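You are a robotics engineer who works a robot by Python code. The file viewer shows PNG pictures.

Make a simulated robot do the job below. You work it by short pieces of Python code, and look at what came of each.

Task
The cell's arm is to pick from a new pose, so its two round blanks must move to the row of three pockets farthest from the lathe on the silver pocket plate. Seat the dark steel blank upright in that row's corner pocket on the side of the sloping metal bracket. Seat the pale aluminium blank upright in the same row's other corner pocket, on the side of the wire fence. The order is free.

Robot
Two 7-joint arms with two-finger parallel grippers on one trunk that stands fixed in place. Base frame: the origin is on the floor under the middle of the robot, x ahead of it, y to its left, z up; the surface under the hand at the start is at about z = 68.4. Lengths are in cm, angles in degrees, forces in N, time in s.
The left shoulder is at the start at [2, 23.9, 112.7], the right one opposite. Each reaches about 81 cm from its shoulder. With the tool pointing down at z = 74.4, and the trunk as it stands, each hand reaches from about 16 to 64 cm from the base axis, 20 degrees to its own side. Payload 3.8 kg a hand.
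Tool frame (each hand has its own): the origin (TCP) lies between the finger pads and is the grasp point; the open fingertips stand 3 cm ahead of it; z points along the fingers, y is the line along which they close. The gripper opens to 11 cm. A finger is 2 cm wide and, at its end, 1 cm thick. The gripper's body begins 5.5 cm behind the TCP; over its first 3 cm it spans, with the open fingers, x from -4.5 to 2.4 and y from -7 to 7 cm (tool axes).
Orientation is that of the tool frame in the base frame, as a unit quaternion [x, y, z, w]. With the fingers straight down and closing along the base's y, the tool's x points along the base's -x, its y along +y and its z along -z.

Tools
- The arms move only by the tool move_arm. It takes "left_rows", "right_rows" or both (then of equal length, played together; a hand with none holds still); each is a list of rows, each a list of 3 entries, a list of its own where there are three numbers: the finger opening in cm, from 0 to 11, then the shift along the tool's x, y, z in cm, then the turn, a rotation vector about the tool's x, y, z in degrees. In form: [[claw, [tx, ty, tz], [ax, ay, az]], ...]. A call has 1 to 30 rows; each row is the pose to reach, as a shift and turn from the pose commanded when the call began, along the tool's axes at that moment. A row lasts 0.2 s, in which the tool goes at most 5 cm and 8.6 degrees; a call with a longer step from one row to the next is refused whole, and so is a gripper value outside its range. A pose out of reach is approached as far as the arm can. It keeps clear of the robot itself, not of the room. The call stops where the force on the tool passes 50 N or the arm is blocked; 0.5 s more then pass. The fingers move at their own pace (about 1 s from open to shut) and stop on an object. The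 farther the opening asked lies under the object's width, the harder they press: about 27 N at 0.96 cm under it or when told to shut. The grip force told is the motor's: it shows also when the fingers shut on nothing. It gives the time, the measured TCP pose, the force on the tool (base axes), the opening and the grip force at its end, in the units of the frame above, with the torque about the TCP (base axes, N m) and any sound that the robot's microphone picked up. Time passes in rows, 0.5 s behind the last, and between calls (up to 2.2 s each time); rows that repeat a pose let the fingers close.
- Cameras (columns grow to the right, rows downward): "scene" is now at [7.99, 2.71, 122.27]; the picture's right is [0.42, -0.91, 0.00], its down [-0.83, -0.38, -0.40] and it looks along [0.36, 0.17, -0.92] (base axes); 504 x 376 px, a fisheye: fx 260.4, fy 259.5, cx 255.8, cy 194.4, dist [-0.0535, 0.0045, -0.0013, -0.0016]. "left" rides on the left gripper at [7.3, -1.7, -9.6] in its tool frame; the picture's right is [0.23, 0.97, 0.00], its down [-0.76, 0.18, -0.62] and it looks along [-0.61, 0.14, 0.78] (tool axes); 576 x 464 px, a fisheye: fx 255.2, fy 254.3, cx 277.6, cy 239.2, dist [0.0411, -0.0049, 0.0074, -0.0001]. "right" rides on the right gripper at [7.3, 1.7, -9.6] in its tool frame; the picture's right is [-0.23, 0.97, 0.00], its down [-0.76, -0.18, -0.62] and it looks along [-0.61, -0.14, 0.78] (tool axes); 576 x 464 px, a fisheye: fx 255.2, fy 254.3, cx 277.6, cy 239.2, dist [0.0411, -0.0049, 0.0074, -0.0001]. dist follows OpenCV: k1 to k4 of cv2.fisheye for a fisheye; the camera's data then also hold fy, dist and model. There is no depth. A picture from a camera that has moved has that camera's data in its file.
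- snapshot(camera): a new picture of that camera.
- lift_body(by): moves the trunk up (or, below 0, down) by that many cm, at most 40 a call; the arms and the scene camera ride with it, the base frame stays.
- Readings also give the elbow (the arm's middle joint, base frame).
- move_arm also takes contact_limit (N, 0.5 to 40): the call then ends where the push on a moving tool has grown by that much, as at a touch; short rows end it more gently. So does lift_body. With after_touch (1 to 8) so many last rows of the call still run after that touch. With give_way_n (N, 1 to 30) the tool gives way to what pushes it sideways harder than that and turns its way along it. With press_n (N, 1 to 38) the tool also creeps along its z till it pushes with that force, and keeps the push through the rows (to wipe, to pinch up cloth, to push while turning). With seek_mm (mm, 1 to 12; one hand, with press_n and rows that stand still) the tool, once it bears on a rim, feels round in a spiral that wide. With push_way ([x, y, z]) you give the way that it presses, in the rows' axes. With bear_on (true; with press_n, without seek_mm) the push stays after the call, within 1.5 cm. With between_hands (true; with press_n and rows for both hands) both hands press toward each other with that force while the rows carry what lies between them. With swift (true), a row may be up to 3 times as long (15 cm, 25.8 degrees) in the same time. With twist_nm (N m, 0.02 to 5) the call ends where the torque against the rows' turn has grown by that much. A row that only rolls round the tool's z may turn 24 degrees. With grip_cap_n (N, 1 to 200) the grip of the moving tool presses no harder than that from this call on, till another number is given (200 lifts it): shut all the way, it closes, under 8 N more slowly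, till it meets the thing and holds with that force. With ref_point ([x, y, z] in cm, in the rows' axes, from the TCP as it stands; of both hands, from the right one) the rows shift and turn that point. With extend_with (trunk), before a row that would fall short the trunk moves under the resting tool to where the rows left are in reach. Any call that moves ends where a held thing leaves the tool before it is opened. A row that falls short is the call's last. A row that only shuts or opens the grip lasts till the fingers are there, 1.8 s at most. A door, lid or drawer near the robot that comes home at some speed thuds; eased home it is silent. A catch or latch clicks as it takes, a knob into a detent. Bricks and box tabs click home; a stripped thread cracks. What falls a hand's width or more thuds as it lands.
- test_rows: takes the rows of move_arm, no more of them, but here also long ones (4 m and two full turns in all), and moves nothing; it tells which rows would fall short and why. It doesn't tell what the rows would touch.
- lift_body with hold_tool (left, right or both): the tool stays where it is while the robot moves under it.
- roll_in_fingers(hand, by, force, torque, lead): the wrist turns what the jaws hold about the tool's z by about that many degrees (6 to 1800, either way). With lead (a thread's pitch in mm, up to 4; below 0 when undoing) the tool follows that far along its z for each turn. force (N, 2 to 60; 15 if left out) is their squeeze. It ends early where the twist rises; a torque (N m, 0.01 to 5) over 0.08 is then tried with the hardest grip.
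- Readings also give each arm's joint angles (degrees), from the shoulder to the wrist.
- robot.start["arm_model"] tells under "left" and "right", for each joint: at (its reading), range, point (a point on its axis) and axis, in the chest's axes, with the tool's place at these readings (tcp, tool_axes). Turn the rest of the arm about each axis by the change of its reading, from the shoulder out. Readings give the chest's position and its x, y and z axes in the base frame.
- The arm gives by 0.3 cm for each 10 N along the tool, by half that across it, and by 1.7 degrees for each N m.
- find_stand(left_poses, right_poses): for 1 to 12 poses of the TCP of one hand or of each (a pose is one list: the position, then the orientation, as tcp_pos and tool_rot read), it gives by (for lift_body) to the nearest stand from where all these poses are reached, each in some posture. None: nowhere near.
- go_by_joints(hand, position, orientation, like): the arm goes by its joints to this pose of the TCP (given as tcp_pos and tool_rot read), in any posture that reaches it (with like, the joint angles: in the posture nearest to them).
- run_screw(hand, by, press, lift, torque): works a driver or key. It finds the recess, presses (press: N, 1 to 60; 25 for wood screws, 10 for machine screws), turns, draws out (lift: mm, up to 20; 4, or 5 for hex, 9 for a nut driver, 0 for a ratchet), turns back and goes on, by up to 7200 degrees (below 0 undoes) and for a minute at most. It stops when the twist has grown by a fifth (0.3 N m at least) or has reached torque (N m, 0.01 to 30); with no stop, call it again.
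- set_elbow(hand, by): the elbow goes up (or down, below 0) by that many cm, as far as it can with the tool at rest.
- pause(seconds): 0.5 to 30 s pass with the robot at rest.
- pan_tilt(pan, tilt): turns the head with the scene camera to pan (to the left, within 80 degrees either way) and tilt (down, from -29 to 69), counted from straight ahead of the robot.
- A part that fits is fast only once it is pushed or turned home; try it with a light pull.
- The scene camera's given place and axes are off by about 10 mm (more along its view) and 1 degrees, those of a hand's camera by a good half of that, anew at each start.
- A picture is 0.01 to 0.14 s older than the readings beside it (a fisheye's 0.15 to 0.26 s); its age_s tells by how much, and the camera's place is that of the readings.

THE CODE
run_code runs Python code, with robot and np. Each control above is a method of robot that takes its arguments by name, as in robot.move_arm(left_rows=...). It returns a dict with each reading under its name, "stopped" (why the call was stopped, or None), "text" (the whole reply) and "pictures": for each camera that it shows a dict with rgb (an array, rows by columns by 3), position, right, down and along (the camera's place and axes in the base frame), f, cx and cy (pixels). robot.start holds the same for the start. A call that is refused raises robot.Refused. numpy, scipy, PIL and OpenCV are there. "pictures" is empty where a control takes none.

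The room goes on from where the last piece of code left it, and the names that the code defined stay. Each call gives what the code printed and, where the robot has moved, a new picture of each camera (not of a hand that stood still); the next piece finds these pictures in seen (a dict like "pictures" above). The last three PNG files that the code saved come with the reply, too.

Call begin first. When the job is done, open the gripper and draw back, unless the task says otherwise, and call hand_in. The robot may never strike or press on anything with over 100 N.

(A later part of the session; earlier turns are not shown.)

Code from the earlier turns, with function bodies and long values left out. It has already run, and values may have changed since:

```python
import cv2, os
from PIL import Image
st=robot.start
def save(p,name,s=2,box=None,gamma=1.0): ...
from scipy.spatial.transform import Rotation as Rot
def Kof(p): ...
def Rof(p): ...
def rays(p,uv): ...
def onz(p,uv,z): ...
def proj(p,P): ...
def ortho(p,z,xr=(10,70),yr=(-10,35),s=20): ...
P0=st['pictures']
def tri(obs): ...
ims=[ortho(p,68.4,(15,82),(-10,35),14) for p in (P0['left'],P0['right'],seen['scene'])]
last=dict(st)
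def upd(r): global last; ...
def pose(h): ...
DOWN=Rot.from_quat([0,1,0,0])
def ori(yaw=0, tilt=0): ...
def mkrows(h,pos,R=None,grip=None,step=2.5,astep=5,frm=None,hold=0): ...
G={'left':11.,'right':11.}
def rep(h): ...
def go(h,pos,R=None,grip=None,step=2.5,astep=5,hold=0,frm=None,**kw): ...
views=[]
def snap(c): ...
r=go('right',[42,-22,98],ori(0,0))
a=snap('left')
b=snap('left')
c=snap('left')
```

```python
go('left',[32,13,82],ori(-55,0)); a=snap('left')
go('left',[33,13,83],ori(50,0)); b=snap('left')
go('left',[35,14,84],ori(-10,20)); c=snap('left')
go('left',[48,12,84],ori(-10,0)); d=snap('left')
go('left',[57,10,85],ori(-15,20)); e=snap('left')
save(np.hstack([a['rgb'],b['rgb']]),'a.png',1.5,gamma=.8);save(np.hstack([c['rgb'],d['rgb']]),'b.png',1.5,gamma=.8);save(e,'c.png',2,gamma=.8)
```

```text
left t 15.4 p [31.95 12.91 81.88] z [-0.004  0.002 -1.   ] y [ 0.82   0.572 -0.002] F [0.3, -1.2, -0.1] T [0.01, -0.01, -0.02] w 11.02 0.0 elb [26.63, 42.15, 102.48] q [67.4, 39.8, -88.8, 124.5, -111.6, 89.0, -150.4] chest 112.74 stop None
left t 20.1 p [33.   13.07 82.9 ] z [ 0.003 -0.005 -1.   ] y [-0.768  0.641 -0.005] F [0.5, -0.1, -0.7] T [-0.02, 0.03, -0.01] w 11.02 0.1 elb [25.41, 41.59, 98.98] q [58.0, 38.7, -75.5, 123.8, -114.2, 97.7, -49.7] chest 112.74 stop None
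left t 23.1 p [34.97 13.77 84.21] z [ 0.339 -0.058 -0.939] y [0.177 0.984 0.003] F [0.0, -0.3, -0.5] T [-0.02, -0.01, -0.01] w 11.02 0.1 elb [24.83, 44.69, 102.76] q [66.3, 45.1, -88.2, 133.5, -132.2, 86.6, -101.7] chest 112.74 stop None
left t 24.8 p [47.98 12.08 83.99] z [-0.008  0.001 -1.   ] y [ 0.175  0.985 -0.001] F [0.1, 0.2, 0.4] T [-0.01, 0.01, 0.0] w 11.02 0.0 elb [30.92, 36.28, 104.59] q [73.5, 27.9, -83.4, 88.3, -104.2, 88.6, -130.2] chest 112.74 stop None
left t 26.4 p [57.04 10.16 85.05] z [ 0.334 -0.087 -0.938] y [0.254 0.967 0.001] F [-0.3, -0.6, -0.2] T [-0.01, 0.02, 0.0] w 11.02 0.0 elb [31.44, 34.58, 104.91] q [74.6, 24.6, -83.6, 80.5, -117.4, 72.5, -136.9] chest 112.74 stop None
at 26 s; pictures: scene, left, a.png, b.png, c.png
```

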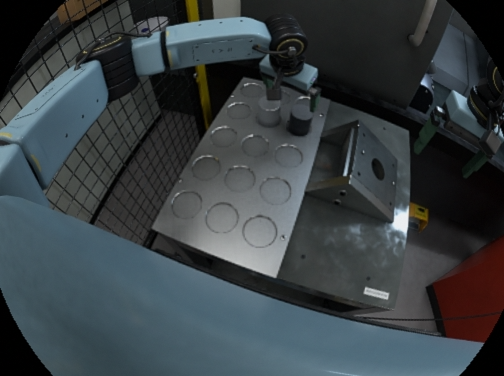

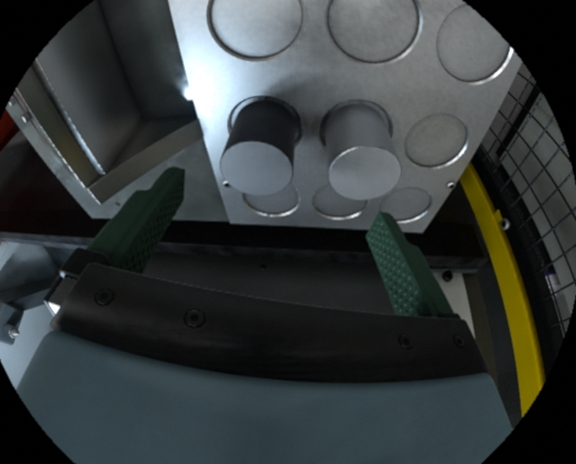

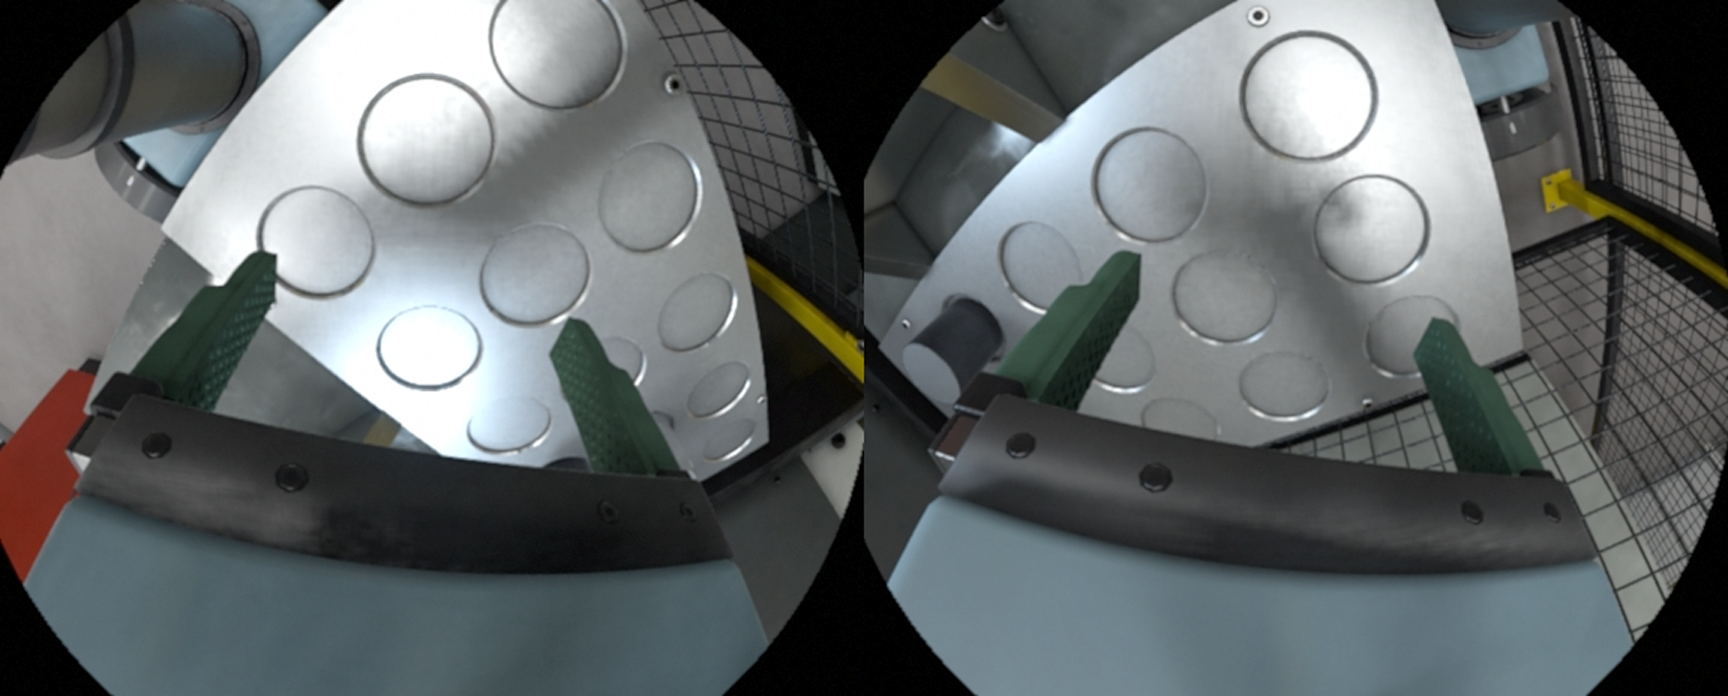

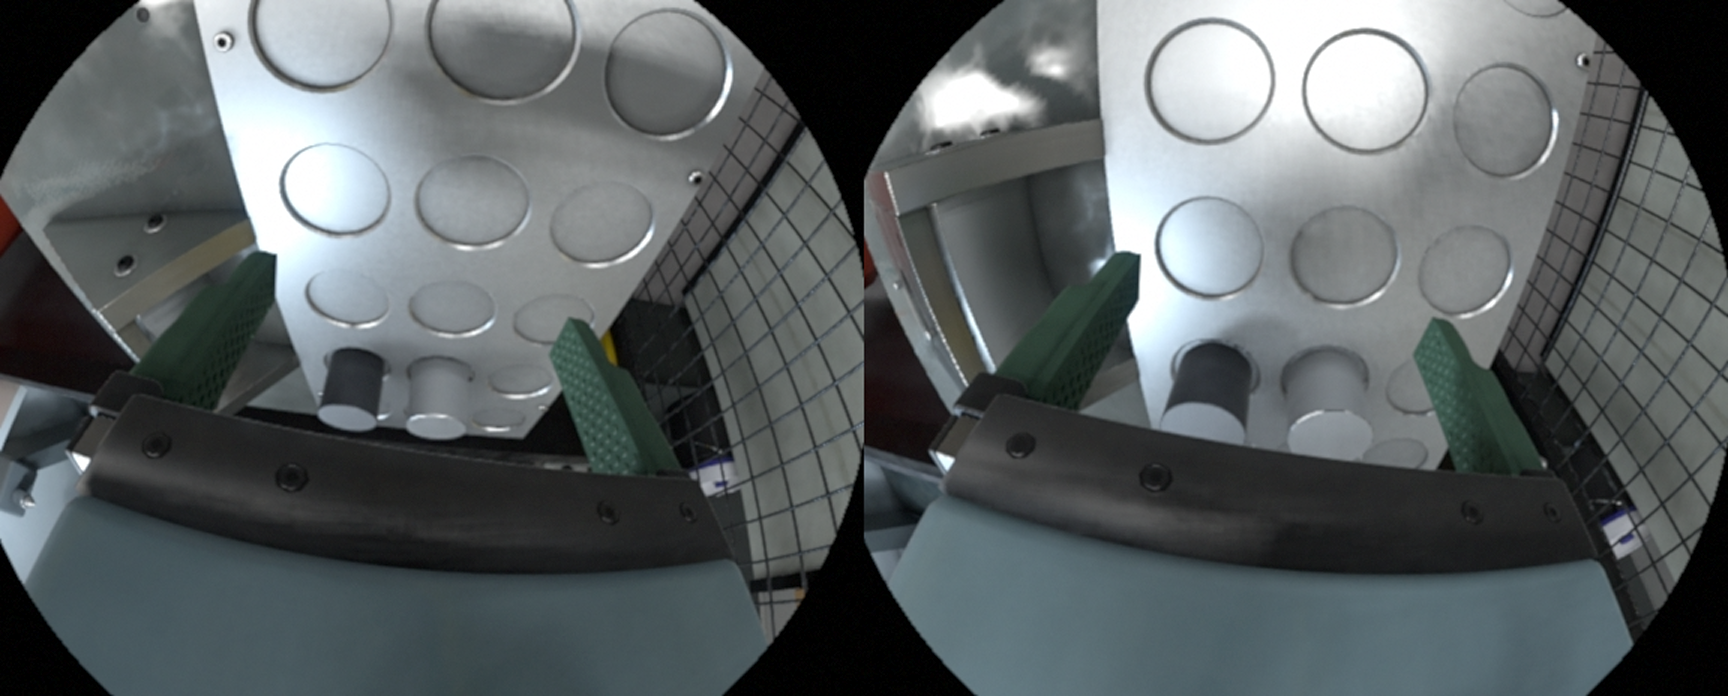

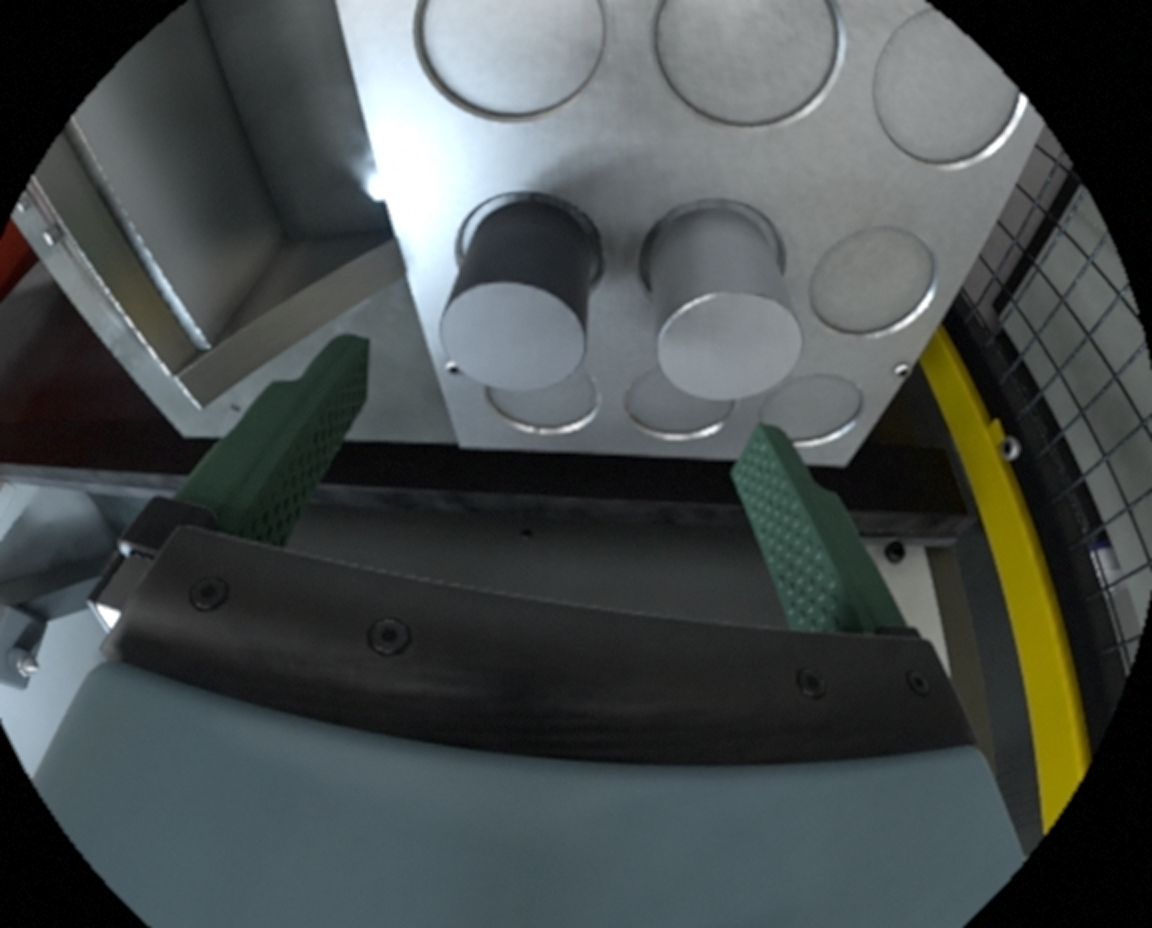

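```python
from scipy.optimize import least_squares
from scipy.ndimage import map_coordinates, gaussian_filter, gaussian_filter1d
LV=[v for v in views if v['cam']=='left']
def corr(p,x):
    q=dict(p); R=Rof(p)
    q['position']=p['position']+R@np.asarray(x[:3])
    M=R@Rot.from_rotvec(np.radians(x[3:6])).as_matrix()
    q['right'],q['down'],q['along']=M[:,0],M[:,1],M[:,2]
    return q
def gray(p):
    if 'g' not in p: p['g']=np.asarray(p['rgb']).astype(float).mean(2)
    return p['g']
ang=np.linspace(0,2*np.pi,90,endpoint=False)
def polar(p,c,z,rs):
    P=np.stack([c[0]+np.outer(np.cos(ang),rs),c[1]+np.outer(np.sin(ang),rs),np.full((len(ang),len(rs)),z)],-1)
    uv=proj(p,P.reshape(-1,3))
    return map_coordinates(gray(p),[uv[:,1],uv[:,0]],order=1,mode='nearest').reshape(len(ang),len(rs)),uv
def visible(p,uv):
    u,v=uv[:,0],uv[:,1]
    ok=(v>3)&(u>3)&(u<572)&(np.hypot(u-277.6,v-239.2)<290)&(v<255+ (u-90)*0.14)
    rgb=np.asarray(p['rgb']).astype(int)
    ui=np.clip(u.round().astype(int),0,575);vi=np.clip(v.round().astype(int),0,463)
    c=rgb[vi,ui]
    green=(c[:,1]-c[:,0]>12)&(c[:,1]-c[:,2]>4)
    return ok&~green
def fitring(p,c,z,search=0.8):
    rs=np.arange(3.2,4.4,0.04); best=None
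    c=np.array(c,float)
    for stp,n in ((search/4,4),(search/12,3),(0.02,3)):
        c0=c.copy();best=None
        for i in range(-n,n+1):
            for j in range(-n,n+1):
                cc=c0+stp*np.array([i,j]); I,uv=polar(p,cc,z,rs)
                d=np.abs(gaussian_filter1d(I,2.5,axis=1,order=2))
                d=d/(d.max(1,keepdims=True)+0.05)
                s=d.mean(0)
                if best is None or s.max()>best[0]: best=(s.max(),cc,rs[s.argmax()])
        c=best[1]
    return best
grid=lambda g,i,j: np.array([g[0],g[1],g[2]])+Rot.from_euler('z',g[3],degrees=True).apply([i*g[4],j*g[5],0])
gp=np.array([28.2,7.5,68.4,0,11.2,9.35]); xc=np.zeros(6)
for it in range(2):
    obs=[]
    for k,p0 in enumerate(LV):
        gray(p0); p=corr(p0,xc)
        for i in range(3):
            for j in range(3):
                c=grid(gp,i,j); _,uv=polar(p,c,gp[2],np.array([4.1]))
                if not visible(p,uv).all(): continue
                s,cc,rr=fitring(p,c[:2],gp[2],0.9 if it==0 else 0.4)
                if s>0.55: obs.append((k,i,j,proj(p,[cc[0],cc[1],gp[2]])[0],s,rr))
        for (i,j) in ((3,2),):
                c=grid(gp,i,j); _,uv=polar(p,c,gp[2],np.array([4.1]))
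                if not visible(p,uv).all(): continue
                s,cc,rr=fitring(p,c[:2],gp[2],0.9 if it==0 else 0.4)
                if s>0.55: obs.append((k,i,j,proj(p,[cc[0],cc[1],gp[2]])[0],s,rr))
    def res(x):
        ps=[corr(p,x[:6]) for p in LV]
        r=[proj(ps[k],grid(x[6:],i,j))[0]-uv for k,i,j,uv,s,rr in obs]
        return np.concatenate(r+[x[:3]/0.5*0.7,x[3:6]/0.6*0.7])
    sol=least_squares(res,np.r_[xc,gp],loss='soft_l1')
    xc,gp=sol.x[:6],sol.x[6:]
    print(len(obs),'cam',xc.round(2),'grid',gp.round(2),'rms',np.sqrt((sol.fun[:-6]**2).mean()),'r',np.median([o[5] for o in obs]))
print(np.sqrt(np.diag(np.linalg.inv(sol.jac.T@sol.jac))).round(2))
for k in range(len(LV)):
    p=corr(LV[k],xc)
    print(k,[(i,j,(onz(p,uv,gp[2])[0]-grid(gp,i,j))[:2].round(2).tolist()) for kk,i,j,uv,s,rr in obs if kk==k])
```

```text
49 cam [-0.26  0.11 -0.2  -0.38 -0.08 -0.53] grid [28.46  6.91 68.91  0.13 11.25  9.38] rms 0.9912580850453492 r 3.7600000000000007
50 cam [-0.22  0.25 -0.29 -0.24 -0.1  -0.59] grid [28.46  6.93 69.12  0.09 11.23  9.38] rms 0.8618267732291908 r 3.7200000000000006
[0.13 0.19 0.2  0.25 0.25 0.16 0.06 0.06 0.22 0.19 0.04 0.04]
0 [(1, 0, [0.12, 0.13]), (1, 1, [0.11, 0.03]), (1, 2, [0.1, -0.04]), (2, 0, [0.01, 0.07]), (2, 1, [-0.01, -0.02]), (2, 2, [-0.06, -0.06]), (3, 2, [0.06, -0.07])]
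1 [(1, 1, [0.17, -0.07]), (1, 2, [0.14, -0.16]), (2, 0, [0.01, 0.0]), (2, 1, [-0.02, -0.06]), (2, 2, [0.02, -0.14]), (3, 2, [0.09, -0.05])]
2 [(1, 0, [-0.07, 0.01]), (1, 1, [-0.07, -0.02]), (1, 2, [0.02, -0.01]), (2, 0, [-0.1, -0.07]), (2, 1, [-0.02, -0.05]), (2, 2, [-0.0, 0.01])]
3 [(0, 0, [-0.13, -0.06]), (0, 1, [-0.21, -0.12]), (0, 2, [-0.27, -0.13]), (1, 0, [-0.15, -0.09]), (1, 1, [-0.1, 0.2]), (1, 2, [-0.25, 0.23]), (2, 0, [-0.16, 0.02]), (2, 1, [-0.18, 0.05])]
4 [(0, 1, [0.03, 0.04]), (1, 0, [-0.01, -0.05]), (1, 1, [-0.03, -0.03]), (1, 2, [0.09, -0.04]), (2, 2, [0.17, -0.03]), (3, 2, [0.4, -0.04])]
5 [(0, 0, [0.15, -0.1]), (0, 1, [-0.03, -0.14]), (1, 0, [0.08, 0.06]), (1, 1, [-0.06, 0.05]), (1, 2, [-0.15, 0.12])]
6 [(1, 0, [-0.09, 0.04]), (1, 1, [0.08, 0.01]), (1, 2, [0.15, 0.06]), (2, 0, [0.08, -0.21]), (2, 1, [0.24, -0.13])]
7 [(1, 0, [0.03, 0.16]), (1, 1, [0.02, 0.09]), (1, 2, [0.01, 0.15]), (2, 0, [-0.05, 0.06]), (2, 1, [0.0, 0.11]), (2, 2, [0.05, 0.17])]
8 [(3, 2, [-0.34, 0.06])]
at 26 s; pictures: none, as the robot has not moved
```

```python
def circ(c,r,n=72):
    a=np.linspace(0,2*np.pi,n,endpoint=False)
    return np.stack([c[0]+r*np.cos(a),c[1]+r*np.sin(a),np.full(n,c[2])],1)
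def overlay(p,curves,box=None,s=4,gamma=.8,pts=()):
    im=np.asarray(p['rgb']); 
    if box is None: box=(0,0,im.shape[1],im.shape[0])
    im=cv2.resize(im[box[1]:box[3],box[0]:box[2]],None,fx=s,fy=s,interpolation=cv2.INTER_CUBIC)
    im=(255*(im/255.)**gamma).astype(np.uint8)
    for C,col in curves:
        uv=(proj(p,C)-box[:2]+0.5)*s-0.5
        for u in uv: cv2.circle(im,(int(round(u[0])),int(round(u[1]))),1,col,-1)
    return im
ST={}
for name,c0,obs2 in (('steel',grid(gp,3,0),[(1,(418,457)),(2,(598,569)),(8,(513,334))]),('alu',grid(gp,3,1),[(1,(568,486)),(8,(729,345)),(0,(517*.8,544*.8))])):
    X,e=tri([(corr(LV[k],xc),np.array(uv)/2-0.25) for k,uv in obs2]); print(name,X.round(2),e,'pocket',c0.round(2)); ST[name]=X
def edgefit(ps,c,r,fixz=False):
    x=np.r_[c,r]
    for w in (0.5,0.3,0.2):
        E=[]
        for p in ps:
            rs=np.arange(x[3]-w,x[3]+w,0.02); I,uv=polar(p,x[:2],x[2],rs)
            d=np.abs(gaussian_filter1d(I,2.5,axis=1,order=1,mode='nearest')); m=d.argmax(1); ok=(m>1)&(m<len(rs)-2)&(d.max(1)>0.35)
            U=uv.reshape(len(ang),len(rs),2)[np.arange(len(ang)),m]
            E.append((p,U[ok]))
        def res(y): return np.concatenate([np.linalg.norm(onz(p,U,y[2] if not fixz else c[2])[:,:2]-y[:2],axis=1)-y[3] for p,U in E])
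        x=least_squares(res,x,loss='cauchy',f_scale=0.05).x
    return x
for name,ks in (('steel',(1,2,8)),('alu',(0,1,8))):
    x=edgefit([corr(LV[k],xc) for k in ks],ST[name],3.0); print(name,x.round(2)); ST[name]=x
    for k in ks: print('  ',k,edgefit([corr(LV[k],xc)],x[:3],x[3],True).round(2))
cur=[(circ(ST[n][:3],ST[n][3]),(255,0,0)) for n in ST]+[(circ([ST[n][0],ST[n][1],gp[2]-.4],ST[n][3]),(255,255,0)) for n in ST]+[(circ(grid(gp,i,j),3.72),(0,255,0)) for i in range(5) for j in range(3)]
Image.fromarray(overlay(corr(LV[8],xc),cur,(190,60,480,240),5)).save('a.png')
Image.fromarray(overlay(corr(LV[1],xc),cur,(160,130,390,300),6)).save('b.png')
save(LV[8],'c.png',6,(200,70,420,230),gamma=.7)
```

```text
steel [61.27  7.21 76.48] [array([-0. , -1.3]), array([ 0.8, -1. ]), array([-1.3,  3.1])] pocket [62.16  6.98 69.12]
alu [61.98 16.41 75.64] [array([ 0.8, -1.1]), array([-1.4,  2.6]), array([ 0.4, -0.6])] pocket [62.14 16.36 69.12]
steel [62.    6.94 76.07  3.14]
   1 [ 5404.31 -4989.36   -22.37  7327.61]
   2 [ 40.1   11.   -22.37   0.72]
   8 [61.7   7.08 76.06  3.14]
alu [62.22 16.3  75.77  3.17]
   0 [ 62.24  16.29 -23.72   3.16]
   1 [ 62.25  16.31 -23.67   3.17]
   8 [ 61.89  16.5  -23.52   3.18]
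at 26 s; pictures: a.png, b.png, c.png
```

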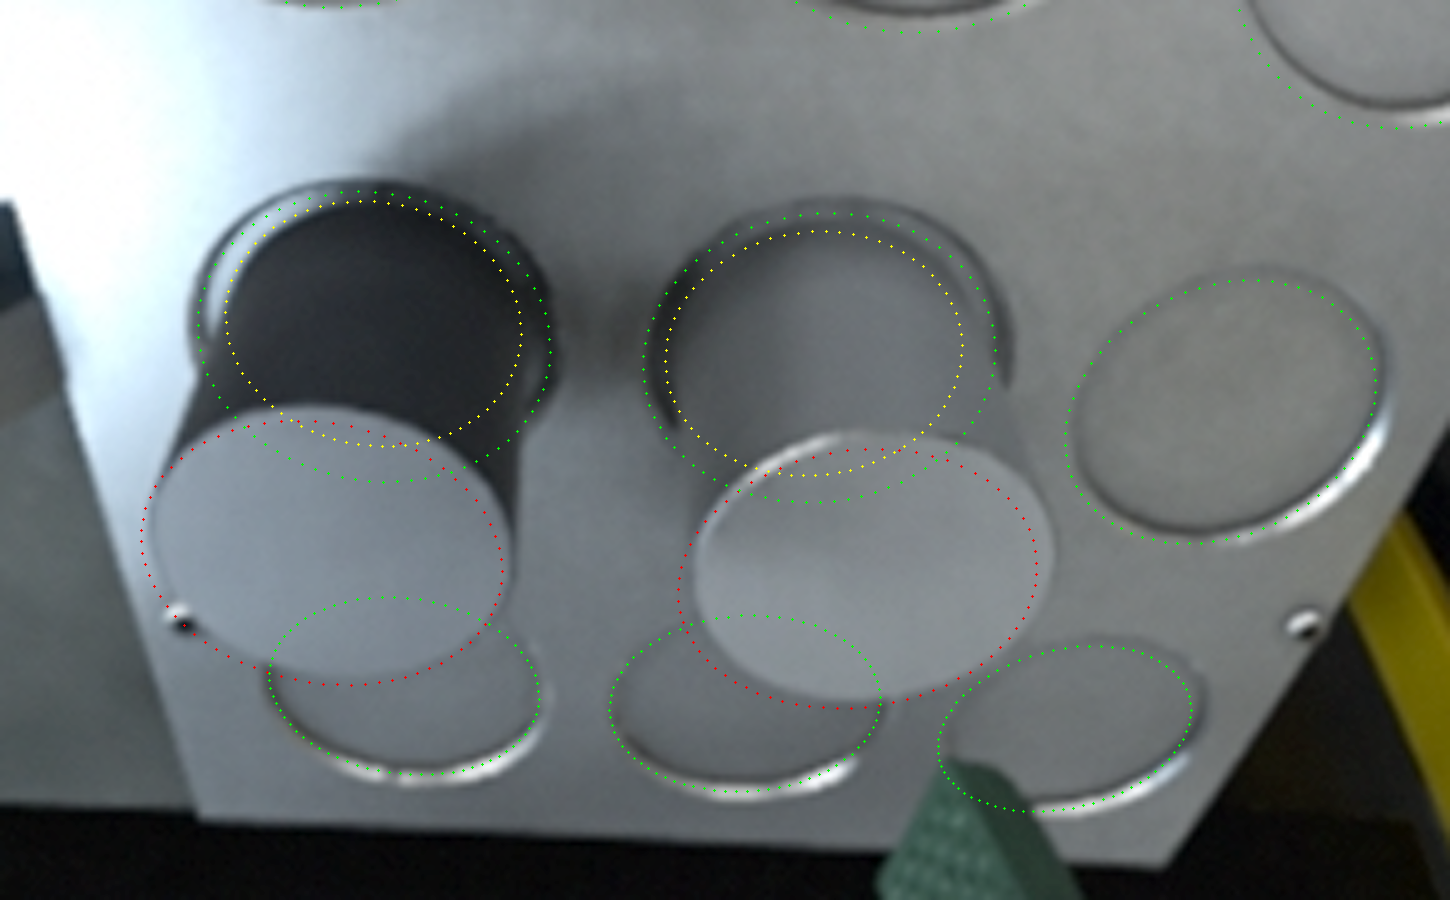

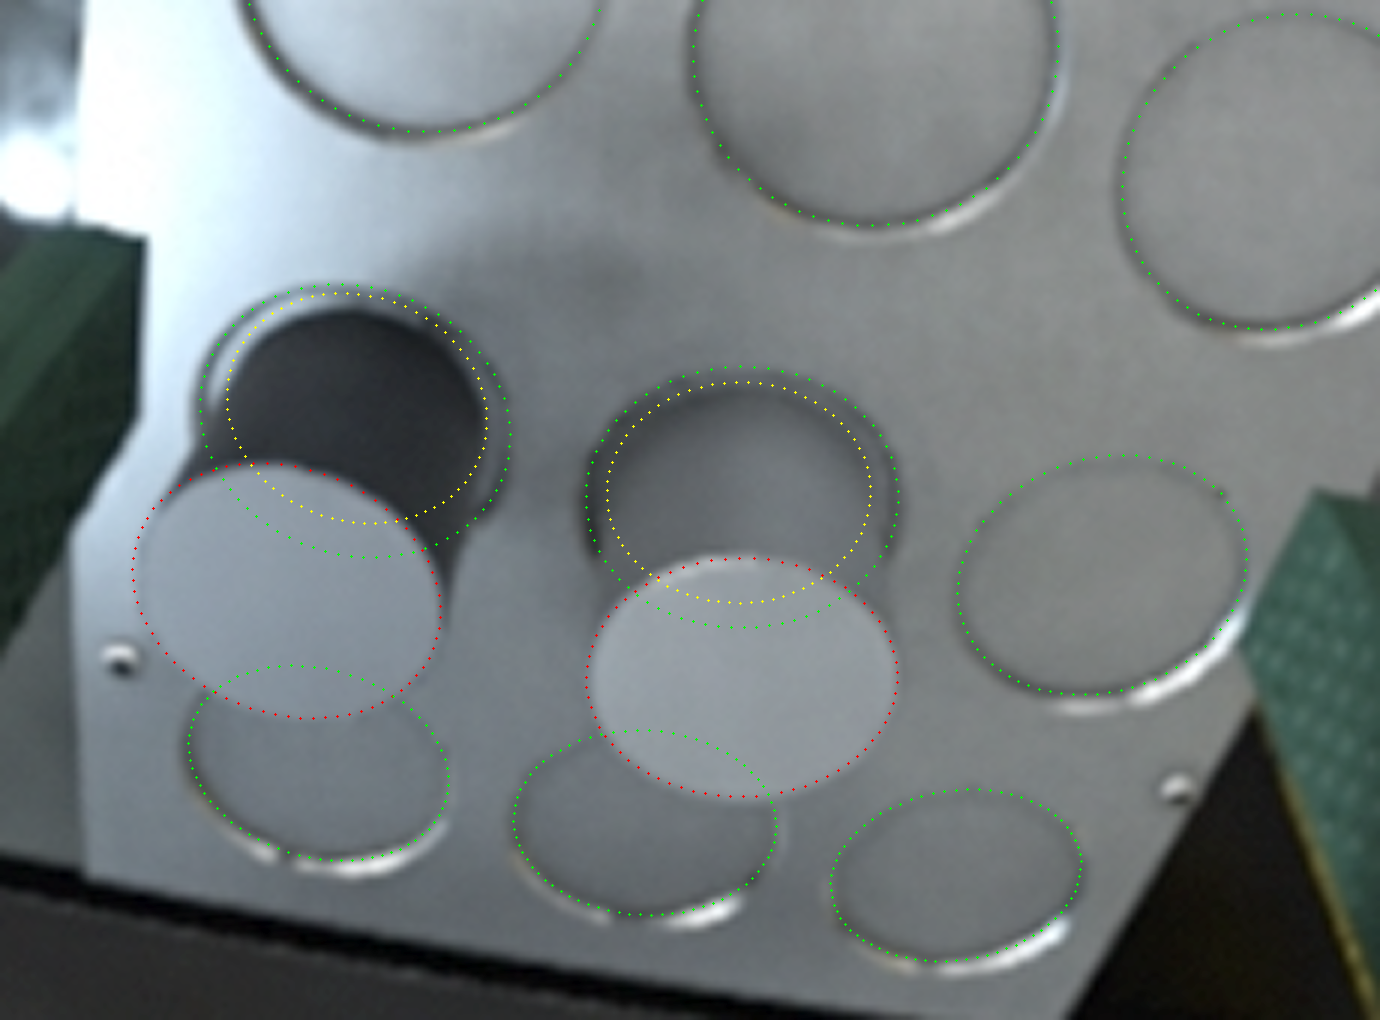

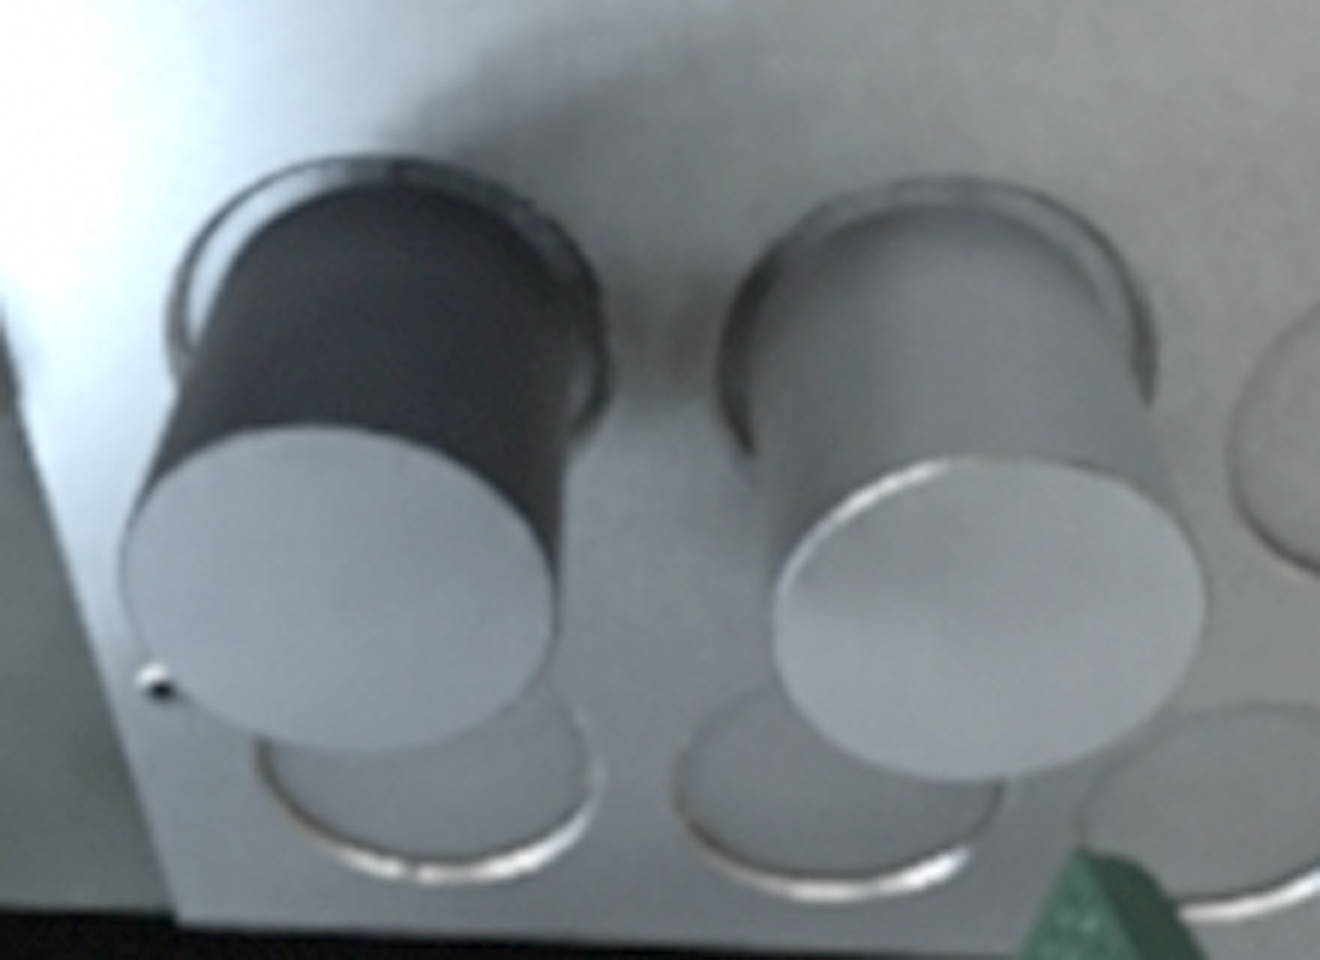

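```python
print('post bolt',tri([(corr(LV[0],xc),np.array([897,704])/2.5),(corr(LV[2],xc),np.array([993,511])/2),(corr(LV[8],xc),np.array([1010,448])/2)]))
go('left',[46,14,85],ori(15,20))
r=upd(robot.lift_body(by=10,hold_tool='left')); rep('left')
for pos,yaw in (([40,17,85],40),([35,20,84],60),([32,22.5,83],70),([30,24.5,82],70),([28.4,25.7,81],70)):
    go('left',pos,ori(yaw,20))
    if last['left_elbow'][1]>43.5: print('elbow near the fence');break
```

```text
post bolt (array([78.55442519, 51.07639073, 66.76639145]), [array([-0.3, -0.5]), array([ 0.3, -1.5]), array([-0.6,  2.1])])
left t 28.0 p [45.97 14.07 84.92] z [ 0.338  0.089 -0.937] y [-0.261  0.965 -0.003] F [0.0, -0.2, -0.3] T [0.01, -0.01, 0.02] w 11.02 0.1 elb [28.69, 40.12, 103.9] q [70.6, 35.2, -84.4, 109.8, -127.3, 89.4, -91.0] chest 112.74 stop None
left t 30.0 p [46.02 13.9  84.91] z [ 0.334  0.088 -0.938] y [-0.258  0.966 -0.002] F [0.9, -0.3, 0.3] T [0.01, -0.01, -0.01] w 11.02 0.0 elb [27.48, 38.62, 108.83] q [61.7, 32.5, -89.4, 100.7, -137.0, 79.4, -91.1] chest 122.57 stop None
left t 31.7 p [40.07 16.97 84.91] z [ 0.263  0.222 -0.939] y [-0.643  0.766  0.   ] F [1.0, -0.4, 0.1] T [0.01, -0.02, -0.01] w 11.02 0.1 elb [25.26, 40.43, 107.82] q [56.5, 36.4, -86.8, 111.0, -139.1, 92.9, -64.0] chest 122.57 stop None
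left t 32.9 p [35.03 20.02 84.19] z [ 0.173  0.294 -0.94 ] y [-0.867  0.497 -0.004] F [0.0, 0.6, 0.1] T [0.0, 0.0, -0.01] w 11.02 0.1 elb [22.53, 42.66, 106.26] q [50.6, 40.5, -84.5, 117.2, -139.6, 99.8, -43.9] chest 122.57 stop None
left t 33.9 p [32.09 22.49 82.98] z [ 0.113  0.321 -0.94 ] y [-0.938  0.345  0.006] F [0.0, 0.0, 0.5] T [0.0, -0.05, -0.01] w 11.02 0.1 elb [20.53, 44.49, 105.83] q [46.7, 44.4, -83.7, 120.2, -139.8, 101.0, -34.9] chest 122.57 stop None
elbow near the fence
at 34 s; pictures: scene, right, left
```

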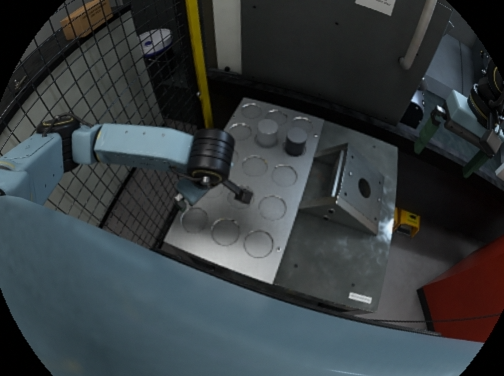

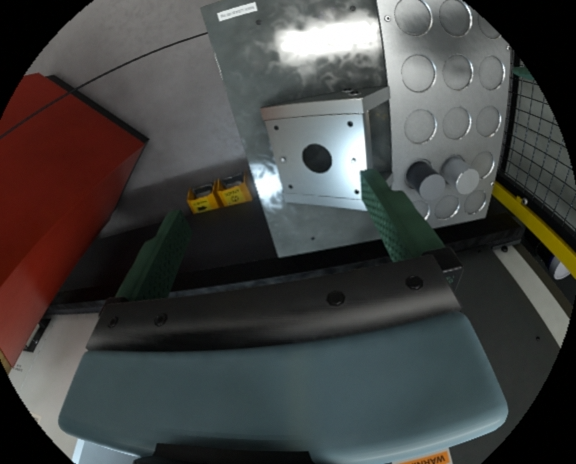

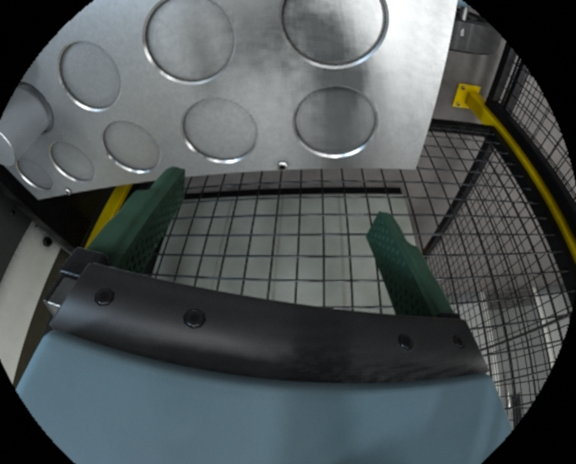

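```python
v=snap('left'); LV=[v for v in views if v['cam']=='left']
def rectY(p,y,xr=(25,70),zr=(45,95),s=6):
    X,Z=np.meshgrid(np.arange(xr[0],xr[1],1/s),np.arange(zr[1],zr[0],-1/s))
    P=np.stack([X.ravel(),np.full(X.size,y),Z.ravel()],1)
    uv=proj(p,P); g=gray(p); hp=gaussian_filter(g,0.7)-gaussian_filter(g,2.5)
    I=map_coordinates(hp,[uv[:,1],uv[:,0]],order=1).reshape(X.shape)
    u,vv=uv[:,0],uv[:,1]
    m=(np.hypot(u-277.6,vv-239.2)<290)&(u<572)&(vv>3)&((vv<255+(u-90)*0.14)|(u>500))
    d=P-p['position']; t=(69-p['position'][2])/d[:,2]; H=p['position']+d*t[:,None]
    m&=~((t>0)&(t<1)&(H[:,1]<32))
    m&=~((u>360)&(u<470)&(vv>205))
    return np.clip(I,-8,8),m.reshape(X.shape)
ks=[0,1,2,3,7,9]; ps=[corr(LV[k],xc) for k in ks]
out=[]
for y in np.arange(47,64,0.5):
    R_=[rectY(p,y) for p in ps]; cs=[]
    for a in range(len(ps)):
        for b in range(a):
            m=R_[a][1]&R_[b][1]
            if m.sum()>3000: cs.append(np.corrcoef(R_[a][0][m],R_[b][0][m])[0,1])
    out.append((y,round(float(np.mean(cs)),3)))
print(out)
robot.pan_tilt(pan=60,tilt=40); s=snap('scene'); save(s,'a.png',2.5,gamma=.7); robot.pan_tilt(pan=20,tilt=62)
```

```text
[(np.float64(47.0), 0.025), (np.float64(47.5), 0.002), (np.float64(48.0), -0.003), (np.float64(48.5), 0.007), (np.float64(49.0), 0.021), (np.float64(49.5), 0.043), (np.float64(50.0), 0.08), (np.float64(50.5), 0.136), (np.float64(51.0), 0.196), (np.float64(51.5), 0.231), (np.float64(52.0), 0.242), (np.float64(52.5), 0.231), (np.float64(53.0), 0.218), (np.float64(53.5), 0.19), (np.float64(54.0), 0.134), (np.float64(54.5), 0.071), (np.float64(55.0), 0.017), (np.float64(55.5), -0.018), (np.float64(56.0), -0.027), (np.float64(56.5), -0.025), (np.float64(57.0), -0.018), (np.float64(57.5), -0.013), (np.float64(58.0), -0.01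), (np.float64(58.5), -0.009), (np.float64(59.0), -0.004), (np.float64(59.5), 0.003), (np.float64(60.0), 0.006), (np.float64(60.5), 0.002), (np.float64(61.0), -0.004), (np.float64(61.5), -0.004), (np.float64(62.0), 0.003), (np.float64(62.5), 0.011), (np.float64(63.0), 0.018), (np.float64(63.5), 0.015)]
at 37 s; pictures: scene, a.png
```

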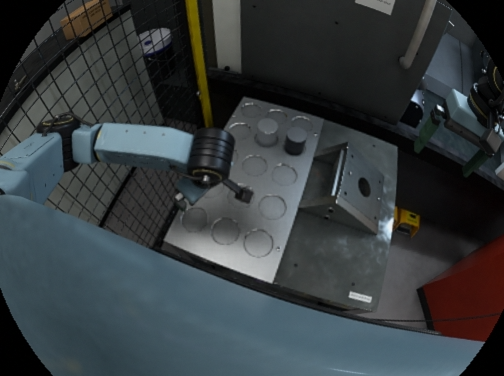

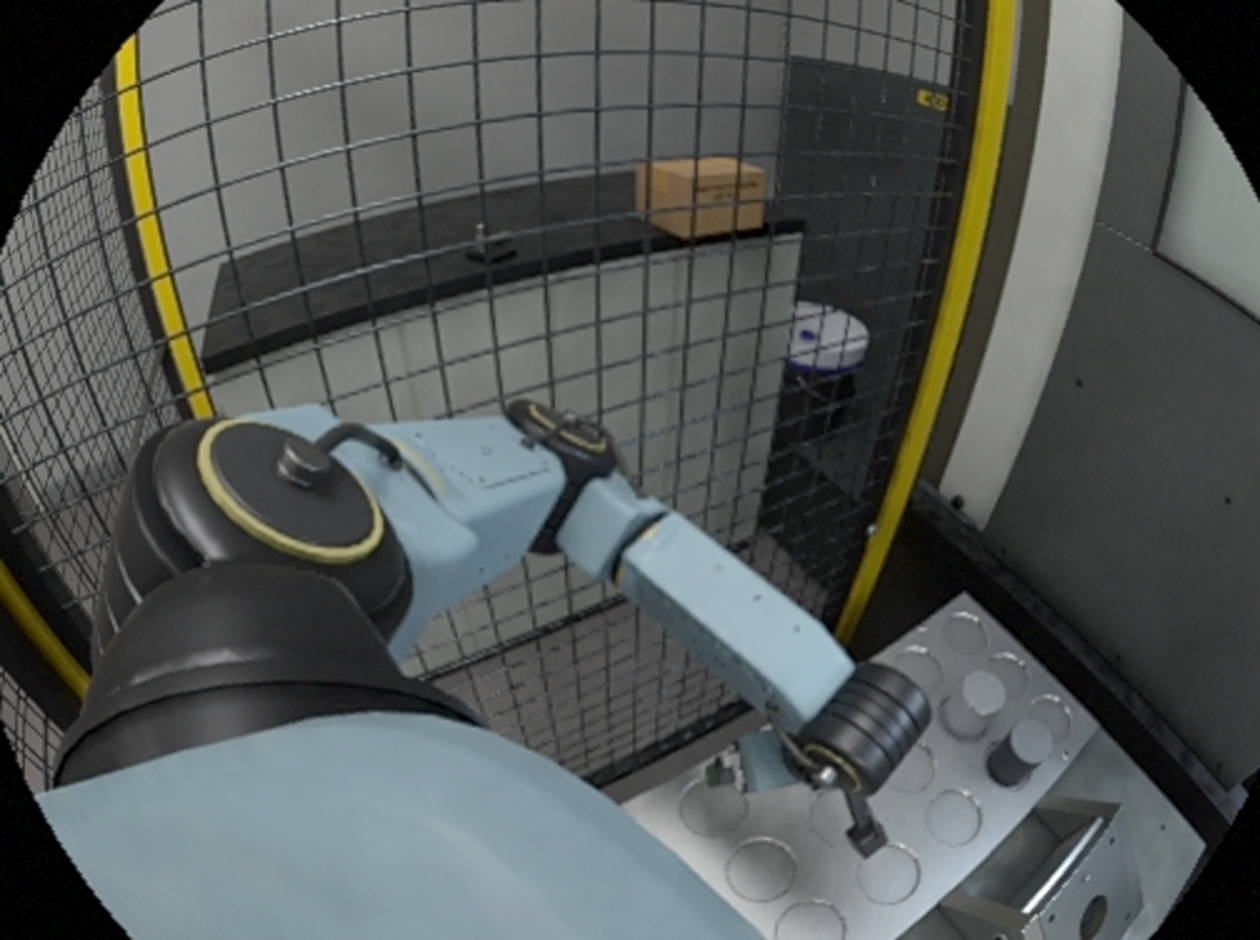

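```python
AM=st['arm_model']['left']
def fk(q,cz):
    R=Rot.identity(); t=np.zeros(3); pts=[]
    for i in range(7):
        p=np.array(AM['point'][i]); a=np.array(AM['axis'][i]); a=a/np.linalg.norm(a)
        pts.append(R.apply(p)+t)
        Ri=Rot.from_rotvec(a*np.radians(q[i]-AM['at'][i]))
        t=R.apply(p-Ri.apply(p))+t; R=R*Ri
    o=np.array([0.07,-0.05,cz])
    return R.apply(AM['tcp'])+t+o, R*Rot.from_matrix(np.array(AM['tool_axes']).T), np.array(pts)+o
p,R,pts=fk(last['left_joint angles'],last['chest position'][2]); print(p,pose('left')[0],pts[3],last['left_elbow'])
lo=np.array(AM['range'])[:,0];hi=np.array(AM['range'])[:,1]
def ik(pos,R,cz,q3,q0):
    def res(q):
        p,Rq,_=fk(q,cz); return np.r_[p-pos,np.degrees((Rq.inv()*R).as_rotvec())*0.3,(q[2]-q3)*0.05]
    s=least_squares(res,np.clip(q0,lo+1,hi-1),bounds=(lo,hi)); return s.x,np.abs(s.fun[:6]).max(),fk(s.x,cz)[2][3]
q0=np.array(last['left_joint angles'])
for cz in (112.7,122.6,132.6):
    for q3 in (-85,-105,-120,-135):
        q,e,el=ik(np.array([28.4,25.7,73.3]),ori(70,20),cz,q3,q0); print(cz,q.round(0),round(e,2),el.round(1))
print('pick')
for cz in (112.7,117.6,122.6):
    for P_,yw in (([62.2,16.3,73.3],-15),([62.1,7,73.3],-20)):
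        q,e,el=ik(np.array(P_),ori(yw,20),cz,-90,np.array([74.6,24.6,-83.6,80.5,-117.4,72.5,-136.9])); print(cz,q.round(0),round(e,2),el.round(1))
```

```text
[32.06979435 22.35570948 82.99984956] [32.09 22.49 82.98] [ 20.5529545   44.28679503 105.59776217] [20.53, 44.49, 105.83]
112.7 [  44.   52.  -85.  128. -143.   99.  -33.] 0.0 [17.5 47.6 97. ]
112.7 [  61.   52. -105.  128. -137.   92.  -24.] 0.0 [ 21.3  47.3 101.3]
112.7 [  74.   48. -120.  128. -133.   85.  -17.] 0.0 [ 24.2  46.1 104.9]
112.7 [  86.   41. -135.  128. -130.   76.  -10.] 0.0 [ 27.5  43.6 109. ]
122.6 [  33.   47.  -85.  111. -153.   88.  -36.] 0.0 [ 15.7  45.2 102.5]
122.6 [  49.   46. -105.  111. -147.   82.  -26.] 0.0 [ 20.3  44.9 106. ]
122.6 [  61.   42. -120.  111. -142.   76.  -18.] 0.0 [ 23.8  43.5 108.9]
122.6 [  72.   36. -135.  111. -138.   69.   -9.] 0.0 [ 27.5  40.9 112.1]
132.6 [  27.   38.  -85.   90. -159.   75.  -39.] 0.0 [ 14.6  41.2 108.3]
132.6 [  40.   37. -105.   90. -152.   70.  -27.] 0.0 [ 19.3  40.8 111.1]
132.6 [  50.   33. -120.   90. -146.   65.  -19.] 0.0 [ 22.9  39.4 113.3]
132.6 [  59.   27. -135.   90. -141.   59.   -9.] 0.0 [ 26.4  36.8 115.6]
pick
112.7 [  68.   19.  -90.   52. -111.   53. -156.] 0.0 [ 31.2  31.7 101. ]
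112.7 [  68.    6.  -90.   43. -111.   54. -158.] 0.0 [ 32.1  24.5 100.7]
117.6 [  64.   14.  -90.   40. -109.   47. -162.] 0.0 [ 30.8  28.6 103.5]
117.6 [  64.   -2.  -90.   25. -107.   47. -168.] 0.0 [ 30.9  20.  103.5]
122.6 [  60.    5.  -91.   23. -103.   40. -172.] 0.38 [ 30.   23.9 106.2]
122.6 [  59.   -6.  -91.   16. -106.   39. -172.] 1.07 [ 29.3  17.6 106.3]
at 37 s; pictures: none, as the robot has not moved
```

```python
go('left',[33,19,83],ori(70,20))
r=upd(robot.lift_body(by=10,hold_tool='left')); rep('left')
for pos,yaw in (([31,22,81],70),([29.5,24,79],70),([28.4,25.7,77],70)):
    go('left',pos,ori(yaw,20))
    if last['left_elbow'][1]>43: print('elbow near the fence');break
v=snap('left'); p=corr(v,xc)
for ij in ((0,2),(0,1),(1,2)):
    c=grid(gp,*ij); _,uv=polar(p,c,gp[2],np.array([4.1])); print(ij,c.round(2),visible(p,uv).mean(),fitring(p,c[:2],gp[2],0.6))
rings=[(circ(grid(gp,i,j),3.72),(0,255,0)) for i in range(5) for j in range(3)]
Image.fromarray(overlay(p,rings,(0,0,576,330),2.5)).save('a.png')
```

```text
left t 37.6 p [33.01 18.96 83.04] z [ 0.116  0.327 -0.938] y [-0.942  0.337  0.001] F [-0.4, 0.0, 0.3] T [-0.01, 0.06, 0.02] w 11.02 0.0 elb [22.93, 41.43, 105.88] q [51.1, 38.1, -88.2, 116.5, -137.5, 101.7, -30.2] chest 122.72 stop None
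left t 39.7 p [32.76 19.03 83.02] z [ 0.116  0.325 -0.939] y [-0.942  0.337  0.   ] F [0.6, 0.7, -0.3] T [0.02, 0.02, 0.02] w 11.02 0.1 elb [21.97, 39.42, 112.04] q [44.5, 33.4, -93.2, 100.8, -145.6, 88.8, -31.9] chest 132.59 stop None
left t 40.5 p [31.22 22.06 81.1 ] z [ 0.12   0.324 -0.939] y [-0.938  0.346 -0.001] F [-0.3, -0.5, -0.2] T [0.03, -0.03, 0.01] w 11.02 0.0 elb [20.22, 41.26, 112.2] q [42.3, 37.5, -94.9, 101.4, -148.4, 84.5, -32.0] chest 132.59 stop None
left t 41.5 p [29.35 24.09 78.97] z [ 0.113  0.316 -0.942] y [-0.941  0.338  0.   ] F [0.4, -0.2, -1.0] T [-0.01, 0.02, -0.01] w 11.02 0.0 elb [18.63, 42.36, 112.31] q [39.8, 40.1, -96.2, 101.0, -150.7, 80.5, -31.1] chest 132.6 stop None
left t 42.4 p [28.45 25.56 77.11] z [ 0.116  0.326 -0.938] y [-0.939  0.343  0.003] F [0.1, 0.0, 0.9] T [0.03, -0.01, -0.01] w 11.02 0.0 elb [17.67, 42.65, 111.69] q [38.1, 40.8, -97.2, 98.3, -152.6, 77.3, -31.1] chest 132.59 stop None
(0, 2) [28.43 25.68 69.12] 1.0 (np.float64(0.8406031823822158), array([28.59853441, 25.32823357]), np.float64(3.6400000000000006))
(0, 1) [28.44 16.3  69.12] 0.4777777777777778 (np.float64(0.6101151851848086), array([28.6932971 , 16.18241004]), np.float64(3.6800000000000006))
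(1, 2) [39.66 25.7  69.12] 0.9222222222222223 (np.float64(0.7081349294944084), array([39.7122698 , 25.31592163]), np.float64(3.6000000000000005))
at 42 s; pictures: scene, right, left, a.png
```

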